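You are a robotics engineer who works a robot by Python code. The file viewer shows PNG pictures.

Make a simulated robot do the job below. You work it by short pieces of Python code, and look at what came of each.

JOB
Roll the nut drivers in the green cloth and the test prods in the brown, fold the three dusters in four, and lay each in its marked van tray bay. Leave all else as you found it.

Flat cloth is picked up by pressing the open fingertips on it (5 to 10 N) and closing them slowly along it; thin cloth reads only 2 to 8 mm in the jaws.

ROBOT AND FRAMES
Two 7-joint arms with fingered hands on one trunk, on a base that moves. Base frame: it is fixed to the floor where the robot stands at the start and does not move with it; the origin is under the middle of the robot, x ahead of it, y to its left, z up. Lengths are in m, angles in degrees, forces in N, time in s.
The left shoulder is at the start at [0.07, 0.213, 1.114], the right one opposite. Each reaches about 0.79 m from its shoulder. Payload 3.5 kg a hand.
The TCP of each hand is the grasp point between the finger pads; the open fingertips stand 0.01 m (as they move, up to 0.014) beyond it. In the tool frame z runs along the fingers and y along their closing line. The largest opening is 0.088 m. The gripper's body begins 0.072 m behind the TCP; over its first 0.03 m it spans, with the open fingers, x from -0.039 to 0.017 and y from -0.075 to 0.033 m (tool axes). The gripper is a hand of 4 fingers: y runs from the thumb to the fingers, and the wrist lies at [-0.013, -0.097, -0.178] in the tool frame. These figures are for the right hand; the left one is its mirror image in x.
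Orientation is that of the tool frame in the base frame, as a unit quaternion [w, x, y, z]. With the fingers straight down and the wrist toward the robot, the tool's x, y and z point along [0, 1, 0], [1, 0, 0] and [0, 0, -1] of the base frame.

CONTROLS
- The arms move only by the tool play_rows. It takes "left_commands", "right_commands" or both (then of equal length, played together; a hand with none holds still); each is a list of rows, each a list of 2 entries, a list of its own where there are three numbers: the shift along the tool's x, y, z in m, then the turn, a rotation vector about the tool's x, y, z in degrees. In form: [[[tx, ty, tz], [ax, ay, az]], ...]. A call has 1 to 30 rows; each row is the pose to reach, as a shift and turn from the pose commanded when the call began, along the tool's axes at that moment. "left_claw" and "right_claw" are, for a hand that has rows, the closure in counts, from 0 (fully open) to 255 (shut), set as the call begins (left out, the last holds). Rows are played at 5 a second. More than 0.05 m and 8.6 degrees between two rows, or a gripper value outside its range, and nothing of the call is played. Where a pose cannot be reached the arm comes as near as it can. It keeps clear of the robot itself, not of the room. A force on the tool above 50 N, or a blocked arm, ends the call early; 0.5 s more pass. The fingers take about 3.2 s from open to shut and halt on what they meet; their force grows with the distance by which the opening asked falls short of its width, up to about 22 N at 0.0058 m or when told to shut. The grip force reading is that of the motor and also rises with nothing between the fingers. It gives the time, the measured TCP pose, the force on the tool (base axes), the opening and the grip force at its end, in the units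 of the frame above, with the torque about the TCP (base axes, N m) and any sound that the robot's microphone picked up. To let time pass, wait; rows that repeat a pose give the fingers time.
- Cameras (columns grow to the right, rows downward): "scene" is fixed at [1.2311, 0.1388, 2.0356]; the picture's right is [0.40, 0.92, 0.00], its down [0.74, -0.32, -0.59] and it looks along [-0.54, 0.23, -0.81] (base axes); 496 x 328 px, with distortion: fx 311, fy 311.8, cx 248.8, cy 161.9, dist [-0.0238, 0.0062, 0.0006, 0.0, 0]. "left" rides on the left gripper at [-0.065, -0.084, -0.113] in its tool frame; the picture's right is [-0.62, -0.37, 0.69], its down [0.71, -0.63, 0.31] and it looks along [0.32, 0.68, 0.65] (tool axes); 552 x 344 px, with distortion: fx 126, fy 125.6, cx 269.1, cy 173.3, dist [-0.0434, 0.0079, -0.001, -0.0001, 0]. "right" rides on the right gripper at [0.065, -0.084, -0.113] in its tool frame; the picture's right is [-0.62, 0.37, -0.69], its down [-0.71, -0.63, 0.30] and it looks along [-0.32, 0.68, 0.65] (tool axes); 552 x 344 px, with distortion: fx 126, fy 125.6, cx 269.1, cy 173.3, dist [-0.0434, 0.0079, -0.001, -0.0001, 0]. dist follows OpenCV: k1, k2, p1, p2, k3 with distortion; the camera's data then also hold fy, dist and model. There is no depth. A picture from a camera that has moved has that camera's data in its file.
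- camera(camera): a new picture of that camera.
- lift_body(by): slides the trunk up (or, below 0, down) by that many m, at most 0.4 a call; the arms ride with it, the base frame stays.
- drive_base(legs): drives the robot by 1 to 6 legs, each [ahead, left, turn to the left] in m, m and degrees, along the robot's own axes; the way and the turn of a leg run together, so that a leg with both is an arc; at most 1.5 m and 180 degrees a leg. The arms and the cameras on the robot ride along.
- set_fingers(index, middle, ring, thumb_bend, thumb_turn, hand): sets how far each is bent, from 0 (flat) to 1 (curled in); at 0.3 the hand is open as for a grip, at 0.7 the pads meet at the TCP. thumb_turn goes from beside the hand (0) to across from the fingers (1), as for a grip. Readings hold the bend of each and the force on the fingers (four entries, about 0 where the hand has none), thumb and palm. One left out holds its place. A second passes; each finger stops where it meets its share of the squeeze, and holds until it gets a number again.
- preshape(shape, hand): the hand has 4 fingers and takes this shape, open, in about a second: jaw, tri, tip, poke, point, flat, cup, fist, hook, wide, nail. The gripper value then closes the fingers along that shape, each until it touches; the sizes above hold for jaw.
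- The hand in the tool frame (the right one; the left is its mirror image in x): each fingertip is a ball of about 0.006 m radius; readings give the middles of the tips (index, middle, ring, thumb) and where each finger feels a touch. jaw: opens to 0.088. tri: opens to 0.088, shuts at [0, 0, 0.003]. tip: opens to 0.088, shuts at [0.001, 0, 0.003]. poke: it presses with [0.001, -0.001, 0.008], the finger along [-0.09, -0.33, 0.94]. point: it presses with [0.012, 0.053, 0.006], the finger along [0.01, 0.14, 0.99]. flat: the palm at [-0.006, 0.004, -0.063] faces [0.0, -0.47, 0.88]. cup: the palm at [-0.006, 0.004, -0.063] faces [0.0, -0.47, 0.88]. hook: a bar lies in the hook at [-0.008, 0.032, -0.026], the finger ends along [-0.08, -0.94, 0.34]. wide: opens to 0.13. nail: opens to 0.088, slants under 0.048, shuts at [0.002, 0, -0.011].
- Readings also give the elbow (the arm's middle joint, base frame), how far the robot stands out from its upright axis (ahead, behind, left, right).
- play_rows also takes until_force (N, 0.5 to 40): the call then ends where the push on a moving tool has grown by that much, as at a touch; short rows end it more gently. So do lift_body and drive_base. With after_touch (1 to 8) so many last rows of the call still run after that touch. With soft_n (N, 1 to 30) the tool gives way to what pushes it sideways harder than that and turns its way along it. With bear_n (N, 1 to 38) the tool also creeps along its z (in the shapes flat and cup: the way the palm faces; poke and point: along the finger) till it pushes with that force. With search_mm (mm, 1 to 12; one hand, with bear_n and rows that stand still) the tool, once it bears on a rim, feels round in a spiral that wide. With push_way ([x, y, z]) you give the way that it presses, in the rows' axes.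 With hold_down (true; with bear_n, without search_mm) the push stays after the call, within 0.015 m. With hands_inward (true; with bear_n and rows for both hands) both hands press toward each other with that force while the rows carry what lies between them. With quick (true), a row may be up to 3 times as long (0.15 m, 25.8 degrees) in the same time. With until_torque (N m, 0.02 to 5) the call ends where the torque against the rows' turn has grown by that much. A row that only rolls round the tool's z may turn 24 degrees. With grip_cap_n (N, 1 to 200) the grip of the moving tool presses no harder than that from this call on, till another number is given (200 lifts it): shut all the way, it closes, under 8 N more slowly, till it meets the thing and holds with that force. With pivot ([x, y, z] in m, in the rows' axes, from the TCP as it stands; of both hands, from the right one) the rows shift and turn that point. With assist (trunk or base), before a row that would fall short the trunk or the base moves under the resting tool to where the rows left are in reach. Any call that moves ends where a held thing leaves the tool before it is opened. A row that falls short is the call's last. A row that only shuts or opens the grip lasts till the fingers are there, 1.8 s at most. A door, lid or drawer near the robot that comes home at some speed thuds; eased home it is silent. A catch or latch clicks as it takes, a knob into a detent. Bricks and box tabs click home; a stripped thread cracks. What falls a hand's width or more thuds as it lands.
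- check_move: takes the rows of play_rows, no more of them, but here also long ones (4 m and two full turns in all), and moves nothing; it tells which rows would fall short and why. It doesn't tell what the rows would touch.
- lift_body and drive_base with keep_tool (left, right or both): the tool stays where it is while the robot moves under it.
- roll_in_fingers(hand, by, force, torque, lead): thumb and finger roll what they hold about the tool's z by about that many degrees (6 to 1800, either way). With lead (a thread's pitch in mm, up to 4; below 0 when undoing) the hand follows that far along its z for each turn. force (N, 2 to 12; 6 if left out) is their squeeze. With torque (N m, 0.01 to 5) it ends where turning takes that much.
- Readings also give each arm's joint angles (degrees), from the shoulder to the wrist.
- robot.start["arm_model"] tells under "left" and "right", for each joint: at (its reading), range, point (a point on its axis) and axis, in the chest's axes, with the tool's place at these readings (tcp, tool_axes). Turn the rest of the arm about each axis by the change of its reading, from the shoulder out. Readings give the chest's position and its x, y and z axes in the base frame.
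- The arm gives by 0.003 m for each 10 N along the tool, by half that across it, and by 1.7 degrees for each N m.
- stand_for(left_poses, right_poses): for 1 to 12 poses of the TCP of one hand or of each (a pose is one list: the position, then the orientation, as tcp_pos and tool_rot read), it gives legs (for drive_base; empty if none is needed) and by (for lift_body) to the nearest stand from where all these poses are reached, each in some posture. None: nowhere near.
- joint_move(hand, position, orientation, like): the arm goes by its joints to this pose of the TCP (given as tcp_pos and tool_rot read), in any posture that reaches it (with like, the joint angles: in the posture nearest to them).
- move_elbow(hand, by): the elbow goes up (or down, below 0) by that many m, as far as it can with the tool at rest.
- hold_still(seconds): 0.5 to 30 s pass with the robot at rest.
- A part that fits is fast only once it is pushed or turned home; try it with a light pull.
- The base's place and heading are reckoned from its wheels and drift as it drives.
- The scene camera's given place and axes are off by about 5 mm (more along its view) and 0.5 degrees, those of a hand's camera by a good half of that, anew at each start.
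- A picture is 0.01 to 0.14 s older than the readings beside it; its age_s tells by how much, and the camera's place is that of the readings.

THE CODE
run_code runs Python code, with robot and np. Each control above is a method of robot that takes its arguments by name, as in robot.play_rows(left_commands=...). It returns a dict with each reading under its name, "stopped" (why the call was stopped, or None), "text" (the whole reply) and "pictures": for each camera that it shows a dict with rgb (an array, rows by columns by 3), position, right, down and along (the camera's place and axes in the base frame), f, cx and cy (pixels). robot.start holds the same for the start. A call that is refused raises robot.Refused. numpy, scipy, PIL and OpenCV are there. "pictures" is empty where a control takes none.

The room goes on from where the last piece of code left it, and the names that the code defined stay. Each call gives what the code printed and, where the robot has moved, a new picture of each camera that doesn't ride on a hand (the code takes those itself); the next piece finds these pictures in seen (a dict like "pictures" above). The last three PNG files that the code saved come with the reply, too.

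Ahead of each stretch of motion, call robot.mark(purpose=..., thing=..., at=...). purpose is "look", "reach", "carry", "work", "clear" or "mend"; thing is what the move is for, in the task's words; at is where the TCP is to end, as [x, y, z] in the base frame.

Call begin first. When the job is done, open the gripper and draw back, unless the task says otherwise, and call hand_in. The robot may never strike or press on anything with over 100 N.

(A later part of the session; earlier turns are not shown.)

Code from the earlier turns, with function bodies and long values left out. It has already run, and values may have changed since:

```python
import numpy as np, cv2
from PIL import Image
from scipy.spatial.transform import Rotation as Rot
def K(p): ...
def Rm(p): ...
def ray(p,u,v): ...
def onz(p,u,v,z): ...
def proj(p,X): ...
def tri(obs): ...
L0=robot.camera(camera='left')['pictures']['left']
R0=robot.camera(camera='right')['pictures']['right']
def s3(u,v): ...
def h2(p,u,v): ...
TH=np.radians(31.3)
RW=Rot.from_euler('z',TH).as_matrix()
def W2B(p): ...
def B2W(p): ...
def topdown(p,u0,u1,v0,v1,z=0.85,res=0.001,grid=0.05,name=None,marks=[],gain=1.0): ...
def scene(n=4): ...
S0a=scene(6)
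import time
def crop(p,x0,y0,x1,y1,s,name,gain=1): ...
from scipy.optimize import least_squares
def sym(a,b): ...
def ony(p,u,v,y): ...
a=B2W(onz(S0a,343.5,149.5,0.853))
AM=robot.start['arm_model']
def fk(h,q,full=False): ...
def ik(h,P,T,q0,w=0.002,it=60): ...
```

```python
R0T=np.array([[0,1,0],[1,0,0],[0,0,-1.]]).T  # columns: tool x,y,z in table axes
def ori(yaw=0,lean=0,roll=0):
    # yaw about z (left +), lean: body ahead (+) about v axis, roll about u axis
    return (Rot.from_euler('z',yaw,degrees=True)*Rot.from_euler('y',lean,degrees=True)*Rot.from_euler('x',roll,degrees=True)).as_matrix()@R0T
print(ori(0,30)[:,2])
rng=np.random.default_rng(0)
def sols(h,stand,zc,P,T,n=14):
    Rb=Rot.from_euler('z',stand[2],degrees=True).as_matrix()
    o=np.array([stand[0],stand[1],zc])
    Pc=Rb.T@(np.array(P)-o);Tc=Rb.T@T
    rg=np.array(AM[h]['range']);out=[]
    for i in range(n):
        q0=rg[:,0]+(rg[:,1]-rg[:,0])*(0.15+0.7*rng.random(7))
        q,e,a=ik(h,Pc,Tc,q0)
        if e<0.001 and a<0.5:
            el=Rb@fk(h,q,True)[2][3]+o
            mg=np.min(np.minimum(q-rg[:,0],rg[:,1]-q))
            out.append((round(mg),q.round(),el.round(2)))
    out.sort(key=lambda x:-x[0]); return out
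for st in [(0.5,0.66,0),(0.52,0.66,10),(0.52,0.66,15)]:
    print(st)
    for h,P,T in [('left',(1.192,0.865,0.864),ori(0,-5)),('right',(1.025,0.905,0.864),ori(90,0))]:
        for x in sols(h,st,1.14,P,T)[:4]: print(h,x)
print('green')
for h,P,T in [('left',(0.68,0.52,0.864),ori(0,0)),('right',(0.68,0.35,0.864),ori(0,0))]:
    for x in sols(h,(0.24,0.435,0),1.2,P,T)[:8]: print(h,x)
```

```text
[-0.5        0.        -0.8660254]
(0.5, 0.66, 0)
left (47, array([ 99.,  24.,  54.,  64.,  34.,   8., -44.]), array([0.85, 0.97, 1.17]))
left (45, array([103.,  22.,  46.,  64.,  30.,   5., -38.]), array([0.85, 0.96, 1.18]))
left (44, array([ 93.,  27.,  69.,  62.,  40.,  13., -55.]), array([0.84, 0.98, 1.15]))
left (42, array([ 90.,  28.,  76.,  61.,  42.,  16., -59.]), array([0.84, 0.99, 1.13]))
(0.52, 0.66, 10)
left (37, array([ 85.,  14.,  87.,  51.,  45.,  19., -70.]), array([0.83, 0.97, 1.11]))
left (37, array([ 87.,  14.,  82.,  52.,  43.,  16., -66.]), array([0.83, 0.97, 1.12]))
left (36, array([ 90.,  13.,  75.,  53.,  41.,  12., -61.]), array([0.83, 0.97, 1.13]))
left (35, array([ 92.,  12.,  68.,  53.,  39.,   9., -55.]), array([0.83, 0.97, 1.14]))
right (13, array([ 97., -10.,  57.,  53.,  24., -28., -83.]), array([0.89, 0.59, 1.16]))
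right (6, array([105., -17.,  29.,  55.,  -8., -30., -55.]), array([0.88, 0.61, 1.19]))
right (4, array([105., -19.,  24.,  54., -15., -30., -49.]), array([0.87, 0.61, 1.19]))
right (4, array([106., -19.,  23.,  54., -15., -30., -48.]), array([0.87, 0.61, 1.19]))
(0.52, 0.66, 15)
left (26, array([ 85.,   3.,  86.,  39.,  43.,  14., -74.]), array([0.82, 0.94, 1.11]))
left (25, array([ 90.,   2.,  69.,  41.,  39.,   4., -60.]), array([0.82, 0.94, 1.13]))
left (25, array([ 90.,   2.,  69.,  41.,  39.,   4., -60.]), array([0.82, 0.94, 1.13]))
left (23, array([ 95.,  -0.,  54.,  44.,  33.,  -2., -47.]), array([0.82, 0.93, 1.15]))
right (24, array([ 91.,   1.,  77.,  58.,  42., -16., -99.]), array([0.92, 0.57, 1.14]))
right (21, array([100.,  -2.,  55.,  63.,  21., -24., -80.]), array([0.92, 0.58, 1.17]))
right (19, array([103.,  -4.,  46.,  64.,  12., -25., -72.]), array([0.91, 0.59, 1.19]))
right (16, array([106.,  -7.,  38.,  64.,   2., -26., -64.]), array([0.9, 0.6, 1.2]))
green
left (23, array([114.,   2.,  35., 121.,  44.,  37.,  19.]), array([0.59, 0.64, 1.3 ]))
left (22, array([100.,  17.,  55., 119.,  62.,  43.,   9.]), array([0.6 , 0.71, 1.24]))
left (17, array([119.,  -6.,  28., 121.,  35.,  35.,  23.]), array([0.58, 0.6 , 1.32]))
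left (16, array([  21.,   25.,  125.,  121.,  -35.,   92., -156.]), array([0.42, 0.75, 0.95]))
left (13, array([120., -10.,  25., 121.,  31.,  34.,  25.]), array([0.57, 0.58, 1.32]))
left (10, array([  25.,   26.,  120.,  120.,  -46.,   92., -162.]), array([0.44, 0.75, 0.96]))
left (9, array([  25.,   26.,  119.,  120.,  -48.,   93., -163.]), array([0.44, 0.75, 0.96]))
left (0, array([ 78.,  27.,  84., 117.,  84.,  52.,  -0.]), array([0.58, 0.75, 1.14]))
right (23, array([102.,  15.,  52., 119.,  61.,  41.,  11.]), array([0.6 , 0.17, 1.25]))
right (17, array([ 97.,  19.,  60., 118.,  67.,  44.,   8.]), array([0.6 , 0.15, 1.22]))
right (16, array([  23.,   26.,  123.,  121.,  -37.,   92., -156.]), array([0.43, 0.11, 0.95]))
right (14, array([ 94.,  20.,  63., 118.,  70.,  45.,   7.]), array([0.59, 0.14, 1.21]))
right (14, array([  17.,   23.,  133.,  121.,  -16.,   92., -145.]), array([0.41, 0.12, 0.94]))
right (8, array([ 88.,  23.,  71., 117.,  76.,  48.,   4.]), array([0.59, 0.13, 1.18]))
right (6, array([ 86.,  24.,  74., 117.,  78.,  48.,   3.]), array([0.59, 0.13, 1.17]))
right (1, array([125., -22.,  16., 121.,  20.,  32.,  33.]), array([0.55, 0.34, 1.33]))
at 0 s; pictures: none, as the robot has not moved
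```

```python
ST=dict(robot.start)
def upd(r):
    global ST
    for k,v in r.items():
        if k not in('pictures','text'): ST[k]=v
    return r
def q2R(q): return Rot.from_quat([q[1],q[2],q[3],q[0]]).as_matrix()
def R2q(R):
    q=Rot.from_matrix(R).as_quat(); return [float(q[3]),float(q[0]),float(q[1]),float(q[2])]
def pose(h): return B2W(ST[h+'_tcp_pos']), RW.T@q2R(ST[h+'_tool_rot'])
def stand():
    x,y,t=ST['robot x, y, heading']; p=B2W([x,y,0]); return np.array([p[0],p[1],t-np.degrees(TH)])
def ang(T):
    return np.round(Rot.from_matrix(T@R0T.T).as_euler('ZYX',degrees=True),1)
def show(hs=('left','right')):
    print('t',ST['time_s'],'stand',stand().round(3),'chest z',ST['chest position'][2],'stopped',ST['stopped'])
    for h in hs:
        P,T=pose(h)
        print(' ',h,P.round(4),ang(T),'F',B2W(ST[h+'_ft_force']).round(1),'w',ST[h+'_grip_width'],'gf',ST[h+'_grip_force'],'ff',ST[h+'_finger forces'],'el',B2W(ST[h+'_elbow']).round(2),'q',np.round(ST[h+'_joint angles']))
def mark(purpose,thing,at): robot.mark(purpose=purpose,thing=thing,at=[float(x) for x in W2B(at)])
from scipy.spatial.transform import Slerp
def seglen(a,b,dp,da):
    return max(np.linalg.norm(np.array(b[0])-a[0])/dp, np.degrees(Rot.from_matrix(a[1].T@b[1]).magnitude())/da)
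def interp(a,b,s):
    rv=Rot.from_matrix(a[1].T@b[1]).as_rotvec()
    return (np.array(a[0])*(1-s)+np.array(b[0])*s, a[1]@Rot.from_rotvec(rv*s).as_matrix())
def plan(wps,dp=0.035,da=7.5):
    # wps: {hand:[(P,T),...]} equal length -> dense poses
    hs=list(wps); cur={h:pose(h) for h in hs}; out={h:[] for h in hs}
    n=len(wps[hs[0]])
    for i in range(n):
        d=dp[i] if isinstance(dp,(list,tuple)) else dp
        k=max(1,int(np.ceil(max(seglen(cur[h],wps[h][i],d,da) for h in hs)-1e-6)))
        for h in hs:
            out[h]+=[interp(cur[h],wps[h][i],(j+1)/k) for j in range(k)]
            cur[h]=(np.array(wps[h][i][0],float),wps[h][i][1])
    return out
def torows(base,ps):
    P0,T0=base
    return [[[float(x) for x in T0.T@(P-P0)],[float(x) for x in Rot.from_matrix(T0.T@T).as_rotvec(degrees=True)]] for P,T in ps]
def claw(w): return int(np.clip(round(255*(1-w/0.088)),0,255))
CMD={}
def play(dense,claws={},**kw):
    hs=list(dense); n=len(dense[hs[0]]); i=0
    while i<n:
        m=min(30,n-i); a=dict(kw)
        for h in hs:
            a[h+'_commands']=torows(pose(h),dense[h][i:i+m])
            if h in claws and i==0: a[h+'_claw']=claws[h]
        r=upd(robot.play_rows(**a)); i+=m
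        if r['stopped']: break
    return r
def go(wps,dp=0.035,da=7.5,claws={},**kw): return play(plan(wps,dp,da),claws,**kw)
def chk(wps,dp=0.035,da=7.5):
    d=plan(wps,dp,da); a={}
    for h in d:
        ps=d[h]
        if len(ps)>30: ps=[ps[int(round(i))] for i in np.linspace(0,len(ps)-1,30)]
        a[h+'_commands']=torows(pose(h),ps)
    return robot.check_move(**a)['text']
def cam(c,n=1):
    ps=[robot.camera(camera=c)['pictures'][c] for i in range(n)]
    p=dict(ps[-1]); p['rgb']=np.mean([q['rgb'] for q in ps],0).round().astype(np.uint8); return p
def save(p,name,s=2): Image.fromarray(p['rgb']).resize((p['rgb'].shape[1]*s,p['rgb'].shape[0]*s),Image.LANCZOS).save(name)
def leg_to(t,s=None):
    s=stand() if s is None else s
    th=np.radians(t[2]-s[2]); d=np.array(t[:2])-s[:2]
    a=-np.radians(s[2])-th/2; c=np.array([np.cos(a)*d[0]-np.sin(a)*d[1],np.sin(a)*d[0]+np.cos(a)*d[1]])
    if abs(th)>1e-4: c*= (th/2)/np.sin(th/2)
    return [float(c[0]),float(c[1]),float(np.degrees(th))]
def rel(P,T,frm,to):
    # pose that, carried from stand 'frm' to stand 'to', becomes (P,T)
    Ra=Rot.from_euler('z',frm[2]-to[2],degrees=True).as_matrix()
    return Ra@(np.array(P)-[to[0],to[1],0])+[frm[0],frm[1],0], Ra@T
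show()
print('bench',[onz(S0a,*q,z).round(2) for q,z in [((80,72),0.9),((157,68),0.0),((200,0),0.9),((255,30),0.0)]])
P1=(0.52,0.64,15)
for h,P,T in [('left',(1.192,0.865,0.864),ori(0,-5)),('left',(1.15,0.865,0.97),ori(0,-5)),('right',(1.025,0.905,0.864),ori(90,0))]:
    for x in sols(h,P1,1.113,P,T)[:3]: print(h,x)
```

```text
t 0.0 stand [-5.00e-03 -2.00e-03 -3.13e+01] chest z 1.1134 stopped None
  left [0.4547 0.4963 1.0084] [-31.    0.1  -0.4] F [0. 0. 0.] w 0.0874 gf 0.0 ff [0.0, 0.1, 0.1, 0.1, 0.0, 0.0] el [0.15 0.42 1.22] q [  59.  136.  112.   80.   60.  -48. -123.]
  right [ 0.3959 -0.2365  1.0919] [-30.8   0.2  -0.1] F [0. 0. 0.] w 0.0874 gf 0.1 ff [0.1, 0.1, 0.0, 0.1, 0.0, 0.1] el [ 0.08 -0.3   1.37] q [153.   5.  62. 105.  59. -18.   8.]
bench [array([-0.51, -0.17,  0.9 ]), array([-1.62,  0.33,  0.  ]), array([-1.02,  0.72,  0.9 ]), array([-1.86,  1.56,  0.  ])]
left (29, array([ 79.,   6., 114.,  39.,  49.,  29., -96.]), array([0.81, 0.94, 1.07]))
left (28, array([ 92.,   5.,  74.,  43.,  42.,   5., -64.]), array([0.82, 0.94, 1.12]))
left (28, array([ 91.,   5.,  79.,  42.,  44.,   7., -68.]), array([0.82, 0.94, 1.11]))
left (36, array([112.,  13.,  64.,  67.,  47.,  -0., -45.]), array([0.79, 0.97, 1.21]))
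left (35, array([114.,  12.,  60.,  68.,  45.,  -2., -43.]), array([0.79, 0.97, 1.22]))
left (34, array([110.,  14.,  69.,  66.,  50.,   2., -48.]), array([0.79, 0.98, 1.21]))
right (19, array([ 95.,  -4.,  74.,  53.,  42., -21., -95.]), array([0.91, 0.57, 1.13]))
right (19, array([ 97.,  -4.,  68.,  55.,  36., -23., -90.]), array([0.91, 0.57, 1.14]))
right (18, array([101.,  -5.,  59.,  58.,  26., -26., -81.]), array([0.91, 0.57, 1.15]))
at 0 s; pictures: none, as the robot has not moved
```

```python
def jm(h,P,T,like=None):
    a=dict(hand=h,position=[float(x) for x in W2B(P)],orientation=R2q(RW@T))
    if like is not None: a['like']=[float(x) for x in like]
    return upd(robot.joint_move(**a))
s=stand()
Pr,Tr=rel((0.99,0.58,1.03),ori(60,0),s,P1)
Pl,Tl=rel((1.14,0.875,1.0),ori(0,-5),s,P1)
print(chk({'right':[(Pr,Tr)]}))
t0=time.time()
mark('reach','red nut driver',(0.99,0.58,1.03))
go({'right':[(Pr,Tr)]},dp=0.045,da=8,claws={'right':claw(0.05)})
mark('reach','yellow nut driver',(1.14,0.875,1.0))
jm('left',Pl,Tl,[112,13,64,67,47,0,-45])
show()
lg=leg_to((0.25,0.60,15)); print(lg)
r=upd(robot.drive_base(legs=[lg]))
print(r['text']); show(); print(time.time()-t0)
La=cam('left');Ra=cam('right');save(La,'left.png');save(Ra,'right.png')
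```

```text
every row is in reach
right fingertips at the last pose, as now bent (base frame): [[0.465, -0.146, 1.029], [0.476, -0.156, 1.028], [0.486, -0.166, 1.031], [0.399, -0.22, 1.029]]
t 7.5 stand [-5.00e-03 -2.00e-03 -3.13e+01] chest z 1.1142 stopped None
  left [ 0.5933 -0.2876  0.9995] [-46.4  -5.   -0.1] F [-0.  -0.2  0.2] w 0.0878 gf 0.1 ff [0.0, 0.1, 0.0, 0.1, 0.0, 0.0] el [0.43 0.06 1.23] q [115.  16.  69.  71.  52.   1. -46.]
  right [ 0.2742 -0.3855  1.0303] [13.7 -0.1 -0.1] F [ 0.   0.  -0.3] w 0.0505 gf 0.1 ff [0.0, 0.0, 0.0, 0.0, 0.1, 0.0] el [-0.09 -0.47  1.27] q [155.  56.  43. 125.  43. -18. -61.]
[0.17148004873045689, 0.6491358902731119, 46.3]
time_s: 11.3
left_tcp_pos: [0.3138, 1.1627, 1.0005]
left_tool_rot: [0.021, 0.484, 0.874, 0.039]
left_ft_force: [0.0, 0.2, 0.3]
left_ft_torque: [-0.03, 0.03, -0.01]
left_grip_width: 0.0878
left_grip_force: 0.1
left_shape: jaw
left_bend: [0.3, 0.3, 0.3, 0.3, 0.97]
left_finger forces: [0.1, 0.1, 0.0, 0.0, 0.0, 0.0]
left_fingertips: [[-0.0054, 0.0493, 0.0019], [0.0097, 0.0502, 0.0033], [0.0232, 0.0495, -0.0001], [-0.0003, -0.0506, 0.0025]]
left_joint angles: [115.1, 16.4, 68.8, 71.4, 52.5, 1.2, -45.7]
left_elbow: [-0.0552, 1.071, 1.2281]
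right_tcp_pos: [0.3462, 0.8303, 1.0304]
right_tool_rot: [0.001, -0.019, 1.0, 0.002]
right_ft_force: [-0.1, 0.1, 0.2]
right_ft_torque: [-0.02, -0.02, 0.0]
right_grip_width: 0.0505
right_grip_force: 0.0
right_shape: jaw
right_bend: [0.47, 0.48, 0.47, 0.47, 1.0]
right_finger forces: [0.0, 0.0, 0.1, 0.0, 0.1, 0.1]
right_fingertips: [[0.0054, 0.031, 0.0045], [-0.0084, 0.0311, 0.0027], [-0.0236, 0.032, -0.0003], [0.0002, -0.0318, 0.0026]]
right_joint angles: [154.7, 56.0, 43.2, 124.9, 43.1, -18.2, -61.1]
right_elbow: [0.3538, 0.4591, 1.269]
trunk travel left (down, up): [-0.678, 0.162]
robot x, y, heading: [-0.0867, 0.6387, 47.2]
stands out: [0.72, 0.26, 0.34, 0.52]
chest position: [-0.0832, 0.6407, 1.1142]
chest axes: [[0.6798, 0.7334, -0.0028], [-0.7334, 0.6798, 0.0019], [0.0033, 0.0008, 1.0]]
t 11.3 stand [ 0.258  0.591 15.9  ] chest z 1.1142 stopped None
  left [0.8722 0.8305 1.0005] [ 0.7 -5.1  0.1] F [0.1 0.2 0.3] w 0.0878 gf 0.1 ff [0.1, 0.1, 0.0, 0.0, 0.0, 0.0] el [0.51 0.94 1.23] q [115.  16.  69.  71.  52.   1. -46.]
  right [0.7272 0.5296 1.0304] [60.9 -0.2 -0.1] F [-0.   0.1  0.2] w 0.0505 gf 0.0 ff [0.0, 0.0, 0.1, 0.0, 0.1, 0.1] el [0.54 0.21 1.27] q [155.  56.  43. 125.  43. -18. -61.]
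13.720821619033813
at 11 s; pictures: scene, left.png, right.png
```

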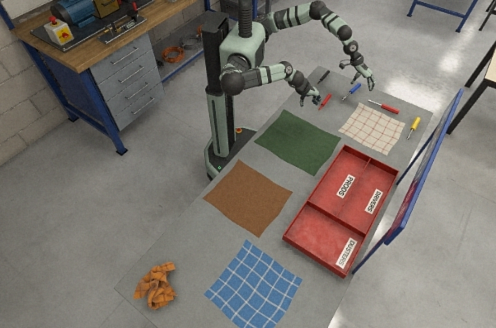

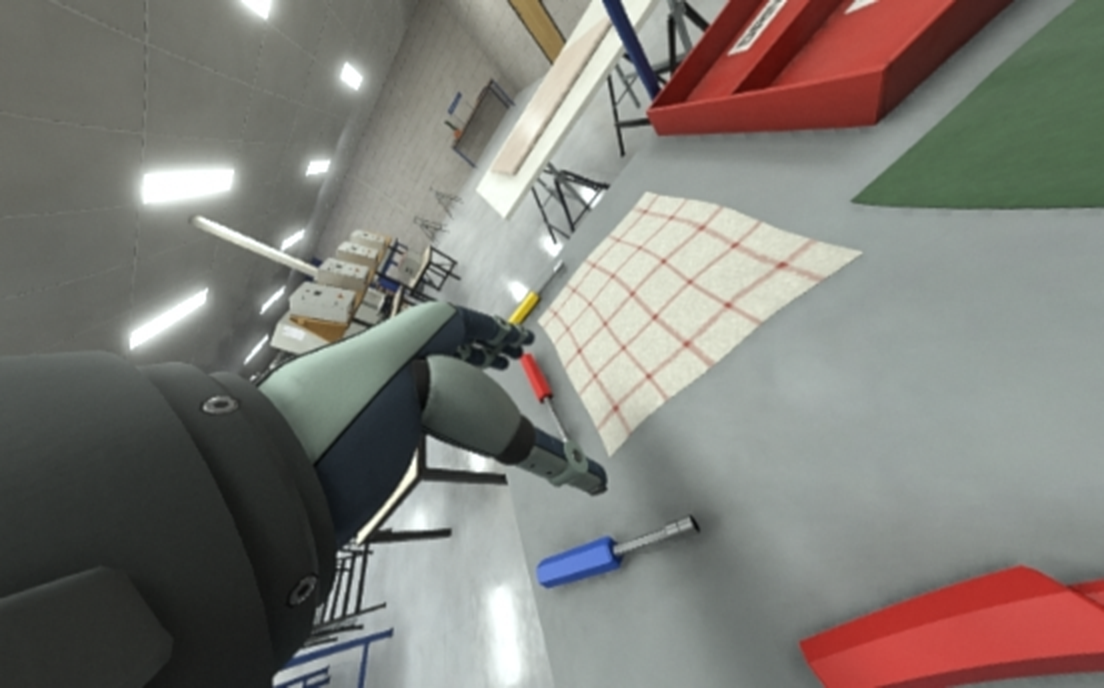

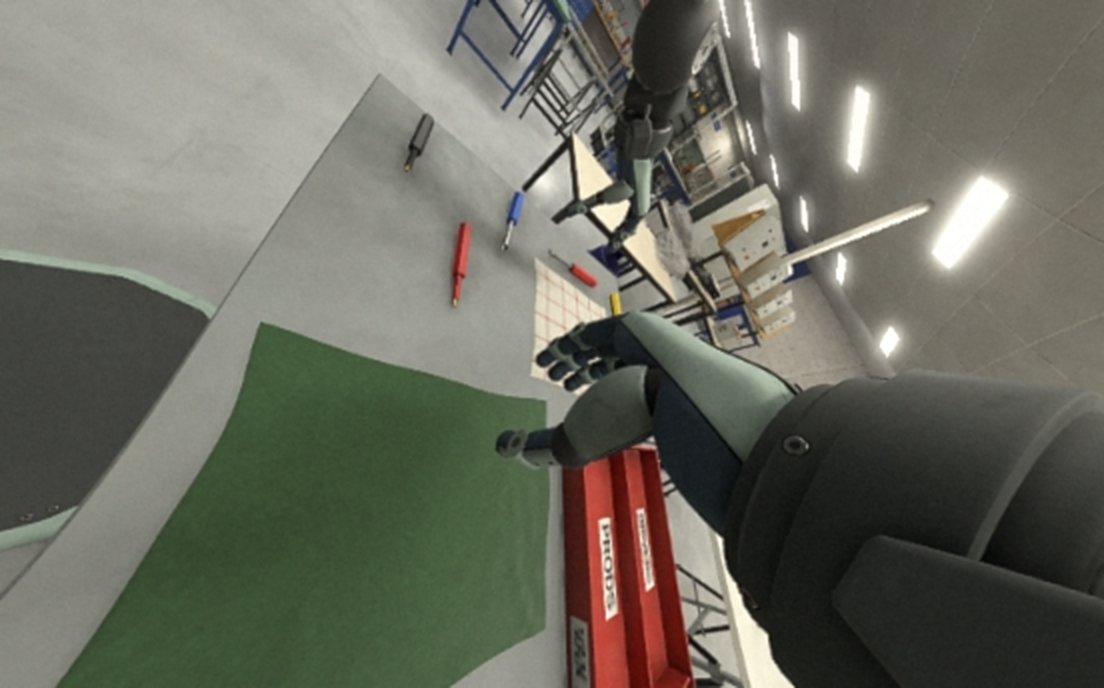

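```python
LM={'g_nl':(0.574,0.582),'g_fl':(0.917,0.574),'g_fr':(0.915,0.290),'g_nr':(0.571,0.297),'c_nl':(0.884,0.869),'c_nr':(0.881,0.606),'c_fr':(1.145,0.598),'c_fl':(1.148,0.859),'b_nl':(0.573,0.171),'b_nr':(0.570,-0.092),'b_fl':(0.877,0.163),'b_fr':(0.873,-0.100)}
topdown(La,0.5,1.3,0.25,1.1,name='a.png',marks=LM.values());
topdown(Ra,0.5,1.3,0.25,1.1,name='b.png',marks=LM.values());
Sa=cam('scene',3); crop(Sa,180,0,400,190,5,'c.png',1.3)
```

```text
at 11 s; pictures: a.png, b.png, c.png
```

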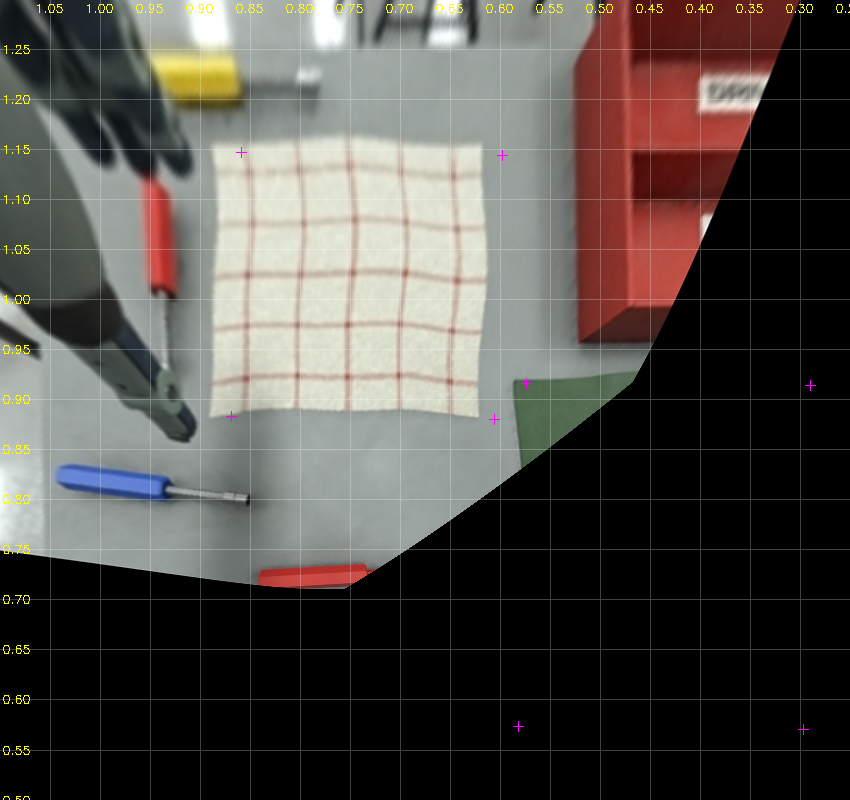

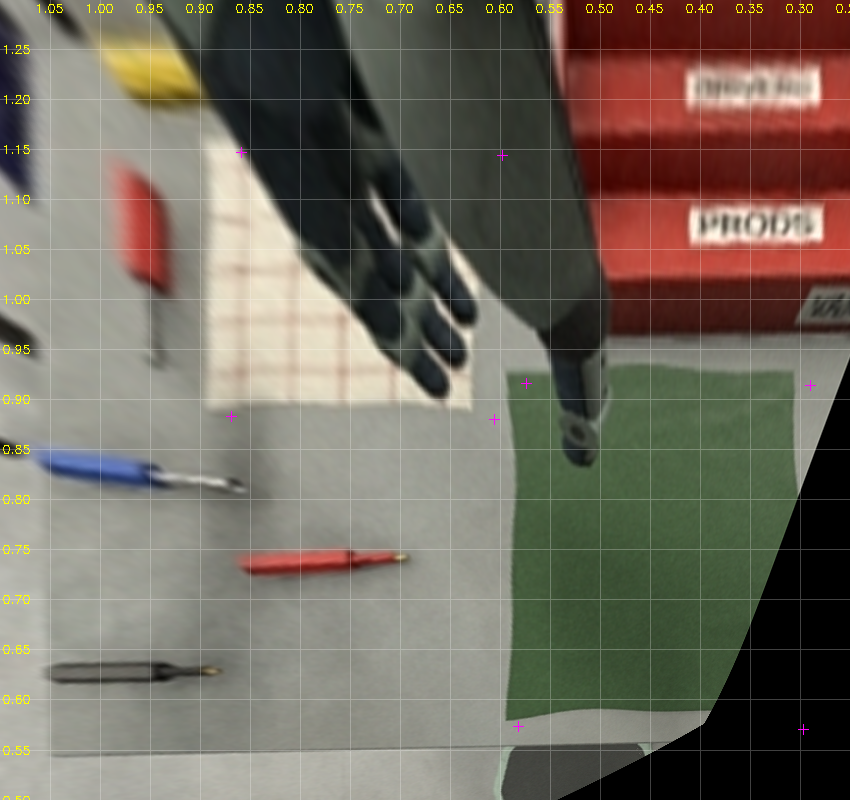

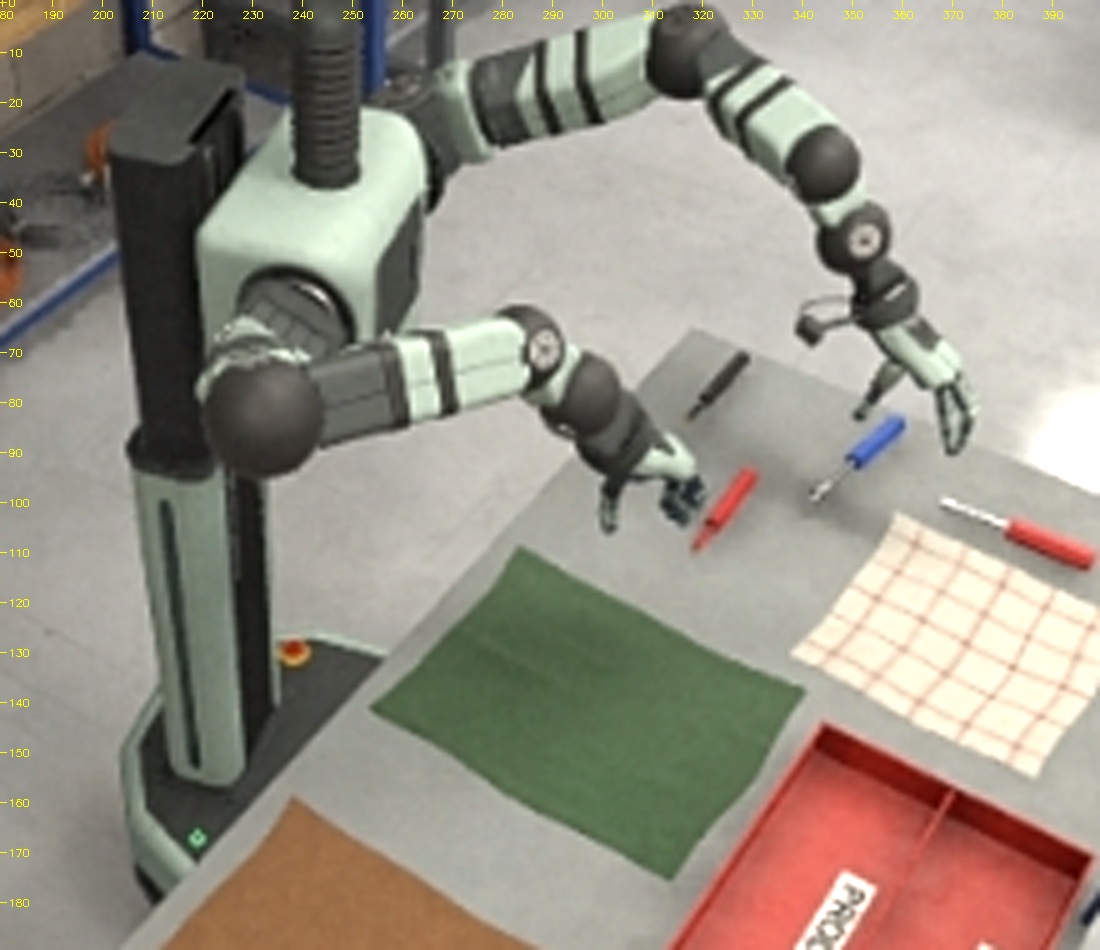

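```python
def RB(p):  # robot frame -> base
    x,y,t=ST['robot x, y, heading']; return Rot.from_euler('z',t,degrees=True).apply(p)+[x,y,0]
p=dict(Sa); im=p['rgb'].copy()
big=cv2.resize(im[0:190,180:300],None,fx=6,fy=6,interpolation=cv2.INTER_CUBIC)
def dr(a,b,c):
    q=proj(Sa,[RB(a),RB(b)]); q=((q-[180,0]+.5)*6).astype(int); cv2.line(big,tuple(q[0]),tuple(q[1]),c,1)
for y in(-0.1,0.1): dr([-0.05,y,0.27],[-0.05,y,0.95],(255,0,0))
dr([0.15,-0.12,0.98],[0.15,0.12,0.98],(255,255,0));dr([0.15,-0.12,0.98],[-0.05,-0.12,0.98],(255,255,0))
Image.fromarray(big).save('a.png')
```

```text
at 11 s; pictures: a.png
```

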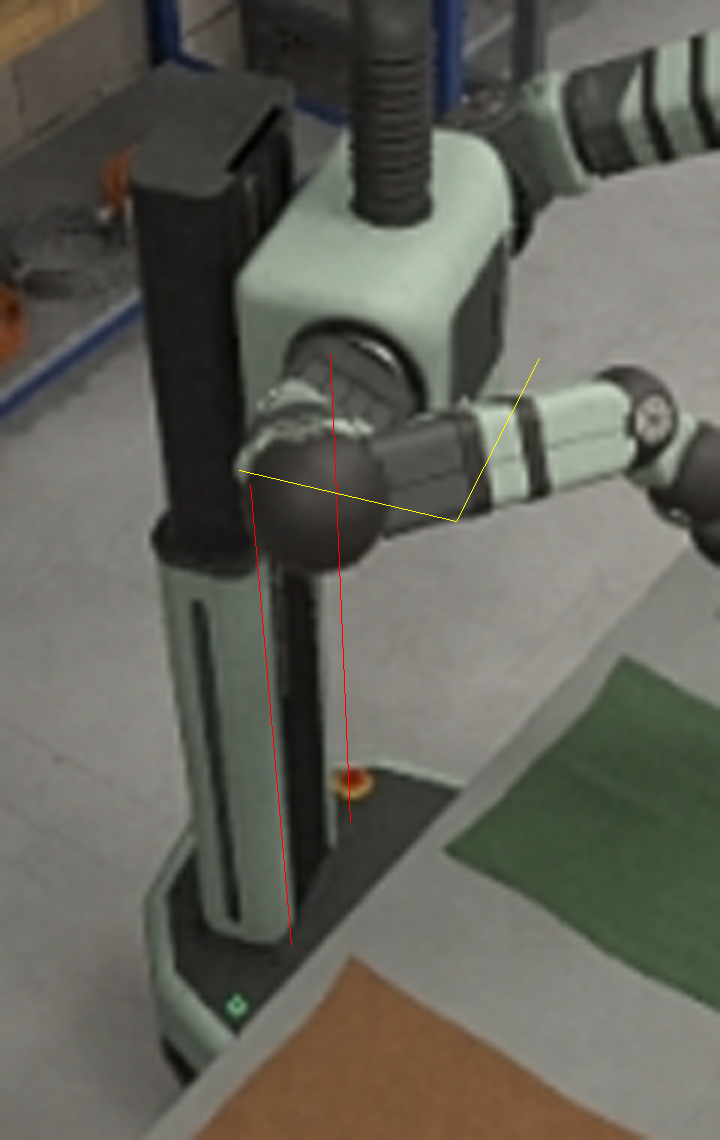

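```python
mark('reach','yellow nut driver',(1.14,0.885,1.0))
s=stand()
r=upd(robot.drive_base(legs=[leg_to((0.515,0.65,s[2]))]))
show()
La=cam('left',2);Ra=cam('right',2);save(La,'left.png')
topdown(La,0.9,1.3,0.65,1.1,z=0.863,res=0.0005,name='a.png',marks=[pose('left')[0]]);
topdown(Ra,0.8,1.3,0.55,1.1,z=0.863,res=0.0006,name='b.png');
```

```text
t 14.1 stand [ 0.513  0.654 15.8  ] chest z 1.1142 stopped None
  left [1.1291 0.89   1.0002] [ 0.7 -5.   0.2] F [0.  0.  0.1] w 0.0878 gf 0.1 ff [0.1, 0.1, 0.0, 0.0, 0.0, 0.0] el [0.77 1.   1.23] q [115.  16.  69.  72.  52.   1. -46.]
  right [0.9838 0.5891 1.0303] [60.8 -0.1 -0.1] F [ 0.3 -0.1  0.2] w 0.0505 gf 0.1 ff [0.1, 0.1, 0.1, 0.0, 0.1, 0.0] el [0.8  0.27 1.27] q [155.  56.  43. 125.  43. -18. -61.]
at 14 s; pictures: scene, left.png, a.png, b.png
```

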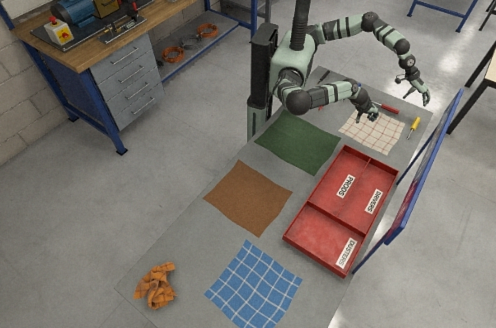

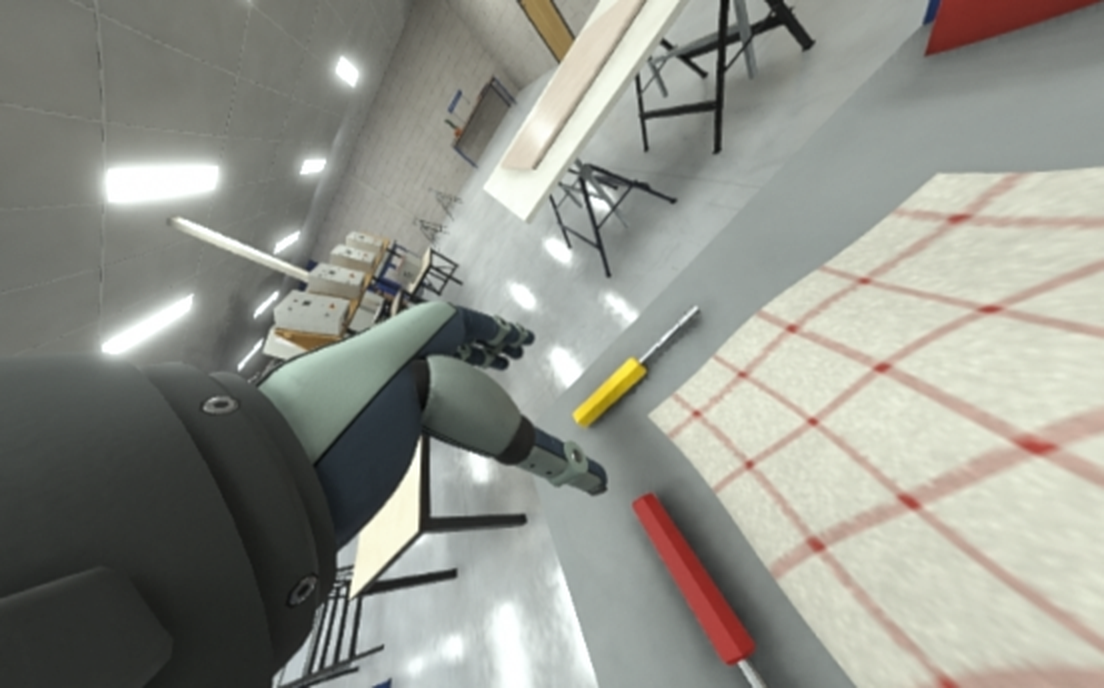

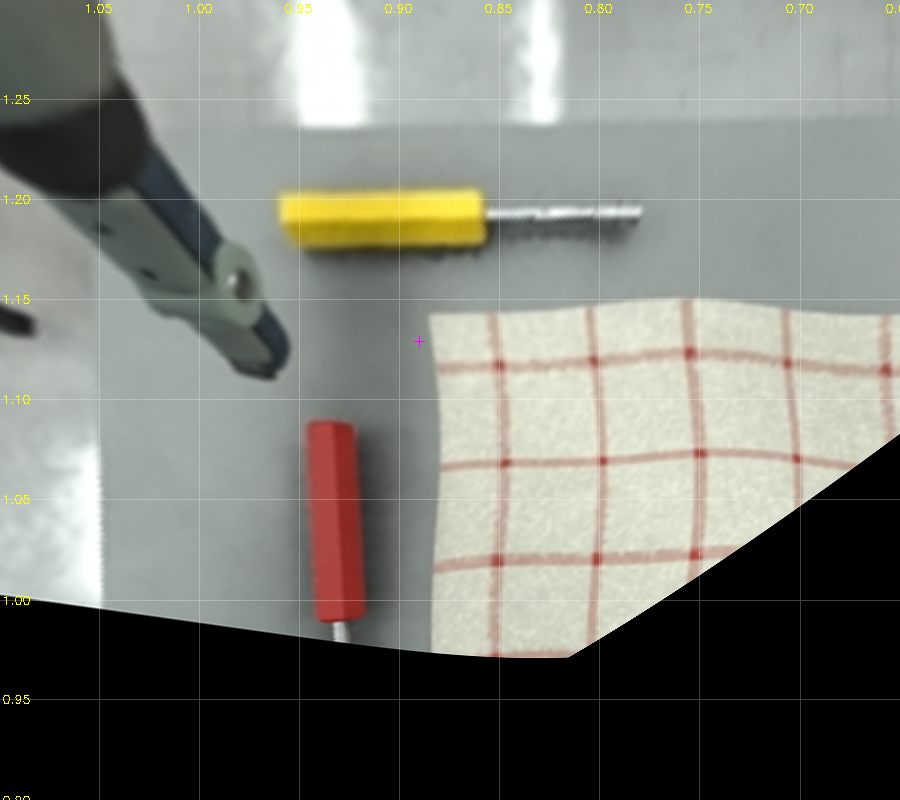

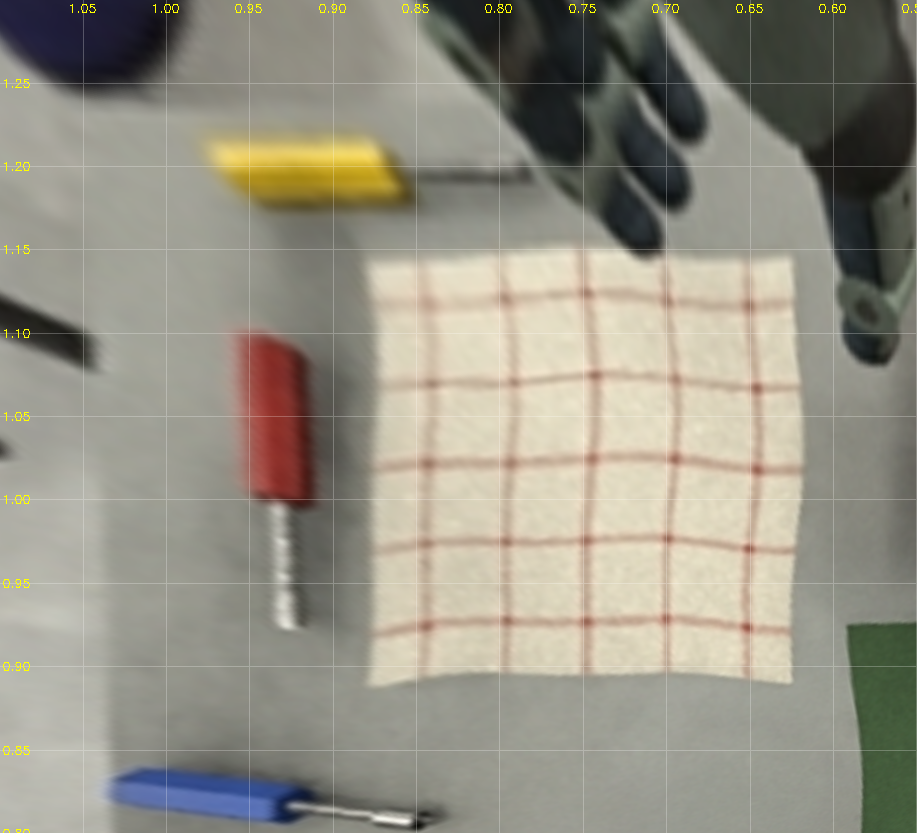

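```python
T=ori(0,-3)
print(chk({'left':[((1.191,0.885,0.93),T),((1.191,0.885,0.86),T)]}))
mark('reach','yellow nut driver',(1.191,0.885,0.866))
go({'left':[((1.185,0.885,0.94),T),((1.191,0.885,0.90),T),((1.191,0.885,0.88),T)]},dp=[0.025,0.015,0.01],claws={'left':claw(0.05)})
show(['left'])
r=go({'left':[((1.191,0.885,0.855),T)]},dp=0.003,until_force=2.5)
show(['left']); print(ST['left_fingertips'])
La=cam('left',2);save(La,'left.png')
topdown(La,1.1,1.3,0.75,1.0,z=0.863,res=0.0003,name='a.png',marks=[pose('left')[0]]);
```

```text
every row is in reach
left fingertips at the last pose, as now bent (base frame): [[0.603, 1.396, 0.86], [0.597, 1.409, 0.859], [0.589, 1.42, 0.862], [0.516, 1.349, 0.856]]
t 16.4 stand [ 0.513  0.654 15.8  ] chest z 1.1142 stopped None
  left [1.1915 0.8846 0.8792] [ 0.1 -2.9 -0.3] F [-0.  -0.2  0.1] w 0.0508 gf 0.1 ff [0.1, 0.0, 0.0, 0.1, 0.0, 0.0] el [0.81 0.93 1.14] q [ 98.   0.  59.  39.  39.  -8. -53.]
t 18.4 stand [ 0.513  0.654 15.8  ] chest z 1.1142 stopped stopped in row 8 (left hand): the force on the tool changed by as much as was asked; the commanded pose now lies on the row's line, as far along as the tool got
  left [1.192  0.8849 0.8636] [-0.1 -3.  -0. ] F [ 0.1 -0.1  0.3] w 0.0508 gf 0.1 ff [0.0, 0.1, 0.1, 0.0, 0.4, 0.0] el [0.81 0.93 1.13] q [ 96.  -0.  58.  38.  38.  -8. -54.]
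[[-0.0048, 0.0306, 0.0037], [0.009, 0.0304, 0.0031], [0.0223, 0.0325, 0.0008], [0.0001, -0.0314, 0.0031]]
at 18 s; pictures: scene, left.png, a.png
```

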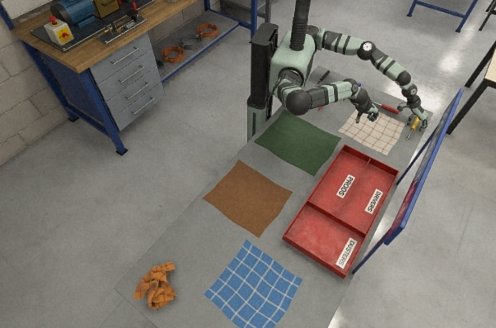

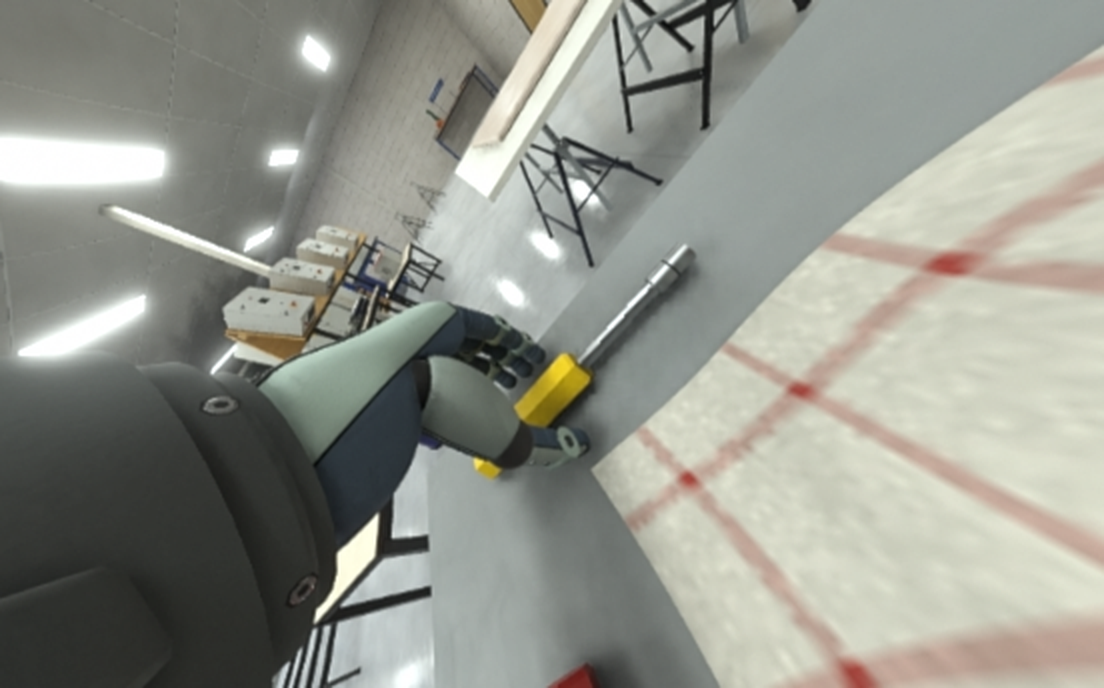

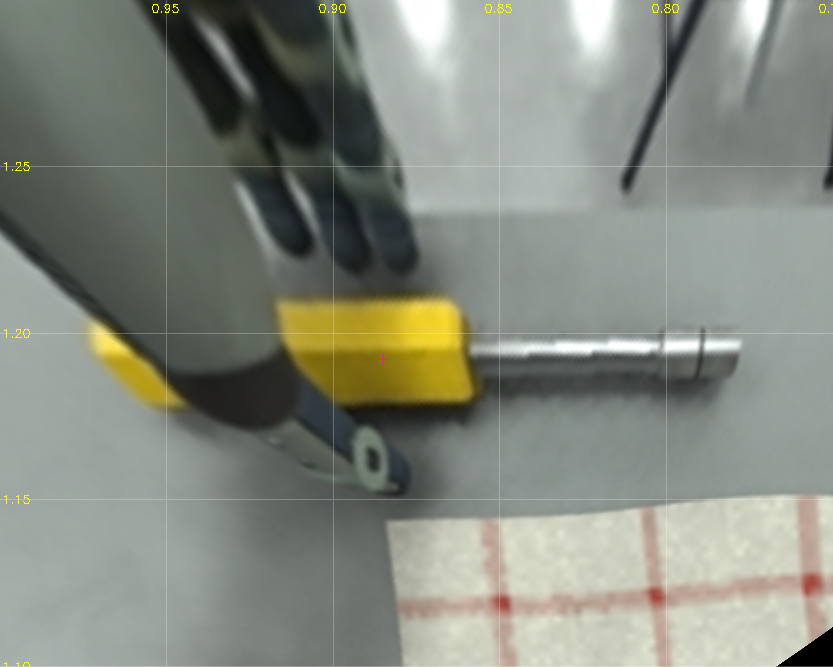

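```python
ZT=0.853
P,T=pose('left')
def hold(hs,n=1,claws={},d=(0,0,0),**kw):
    return play({h:[(pose(h)[0]+np.array(d),pose(h)[1])]*n for h in hs},claws,**kw)
hold(['left'],2,{'left':255},d=(0,0,0.001),grip_cap_n=14)
show(['left']); print(ST['left_fingertips'])
if ST['left_grip_width']>0.03: hold(['left'],3); show(['left'])
La=cam('left',1);save(La,'left.png')
```

```text
t 19.3 stand [ 0.513  0.654 15.8  ] chest z 1.1142 stopped None
  left [1.1913 0.885  0.8646] [-0.3 -3.1  0.1] F [ 0.1  0.2 -0.1] w 0.0337 gf 0.1 ff [0.0, 0.0, 0.0, 0.1, 0.0, 0.1] el [0.81 0.93 1.13] q [ 96.   0.  58.  39.  38.  -7. -54.]
[[-0.0045, 0.0221, 0.0044], [0.0092, 0.0225, 0.0034], [0.0227, 0.0222, 0.0003], [-0.0012, -0.0248, 0.003]]
t 20.5 stand [ 0.513  0.654 15.8  ] chest z 1.1142 stopped None
  left [1.1913 0.8849 0.8644] [-0.3 -3.1  0.2] F [ 0.2 -0.  -0.1] w 0.0172 gf 13.2 ff [8.1, 3.6, 2.6, 0.0, 13.0, 0.0] el [0.81 0.93 1.13] q [ 96.   0.  58.  39.  38.  -7. -54.]
at 21 s; pictures: scene, left.png
```

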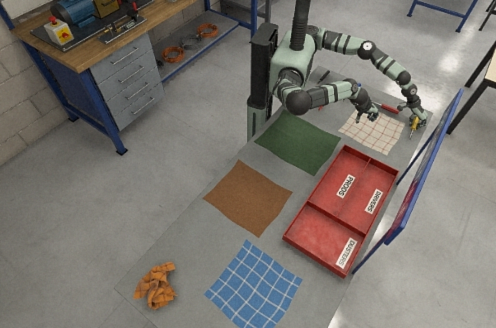

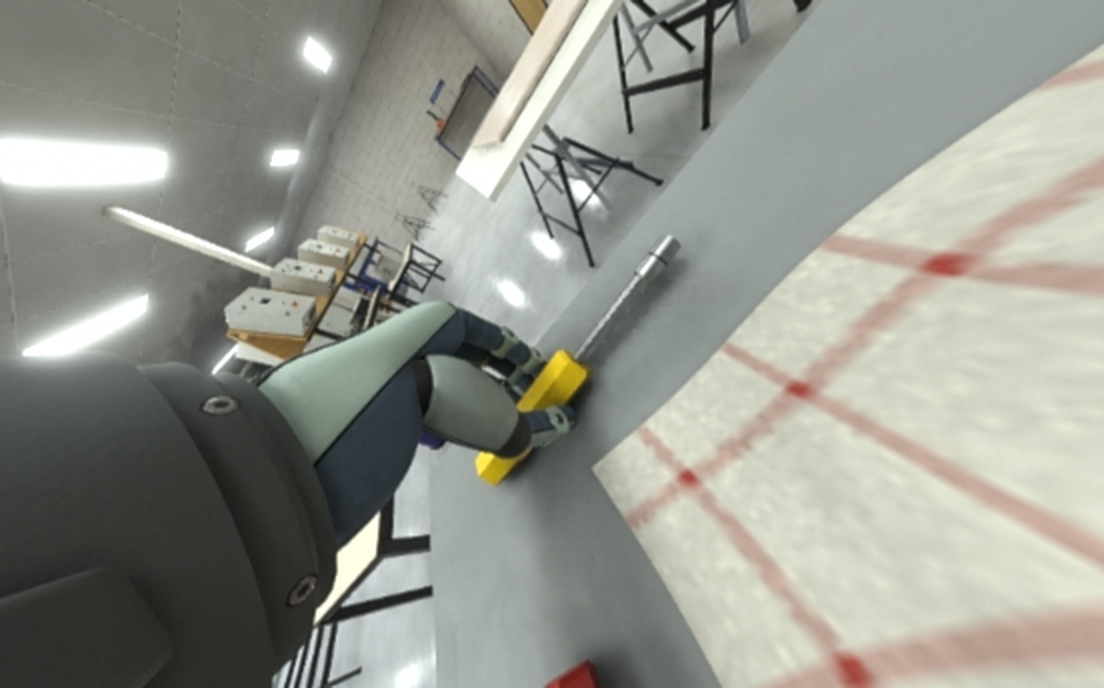

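```python
Pl,Tl=pose('left');Pr,Tr=pose('right')
wp={'left':[(Pl+[0,0,0.03],Tl),((1.13,0.95,0.98),ori(5,-3)),((1.02,1.08,1.01),ori(15,0)),((0.98,1.11,1.01),ori(15,0))],
    'right':[(Pr,Tr),((0.99,0.64,1.02),ori(68,0)),((1.01,0.83,0.99),ori(86,0)),((1.018,0.925,0.94),ori(92.5,0))]}
print(chk(wp))
mark('carry','yellow nut driver',(0.98,1.11,1.01))
go(wp,dp=[0.012,0.03,0.035,0.025])
show()
Ra=cam('right',2);save(Ra,'right.png');La=cam('left');save(La,'left.png')
topdown(Ra,0.88,1.15,0.8,1.05,z=0.865,res=0.0003,name='a.png',marks=[pose('right')[0]]);
```

```text
every row is in reach
left fingertips at the last pose, as now bent (base frame): [[0.273, 1.463, 1.006], [0.262, 1.473, 1.007], [0.251, 1.481, 1.01], [0.249, 1.444, 1.008]]
right fingertips at the last pose, as now bent (base frame): [[0.365, 1.344, 0.936], [0.377, 1.352, 0.937], [0.388, 1.36, 0.94], [0.404, 1.294, 0.937]]
t 25.5 stand [ 0.513  0.654 15.8  ] chest z 1.1138 stopped None
  left [0.9792 1.1105 1.0098] [15.3  0.3 -0.2] F [-0.1 -0.  -0.7] w 0.0149 gf 14.1 ff [7.3, 4.0, 2.2, 0.0, 13.1, 0.0] el [0.62 1.13 1.23] q [130.  53.  60.  94.  62.  -0. -50.]
  right [1.0168 0.9285 0.9399] [92.4  0.2  0.1] F [ 0.1 -0.3 -0.2] w 0.0505 gf 0.0 ff [0.0, 0.1, 0.0, 0.0, 0.0, 0.0] el [0.89 0.59 1.21] q [114.  -6.  52.  61.  17. -35. -69.]
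at 26 s; pictures: scene, right.png, left.png, a.png
```

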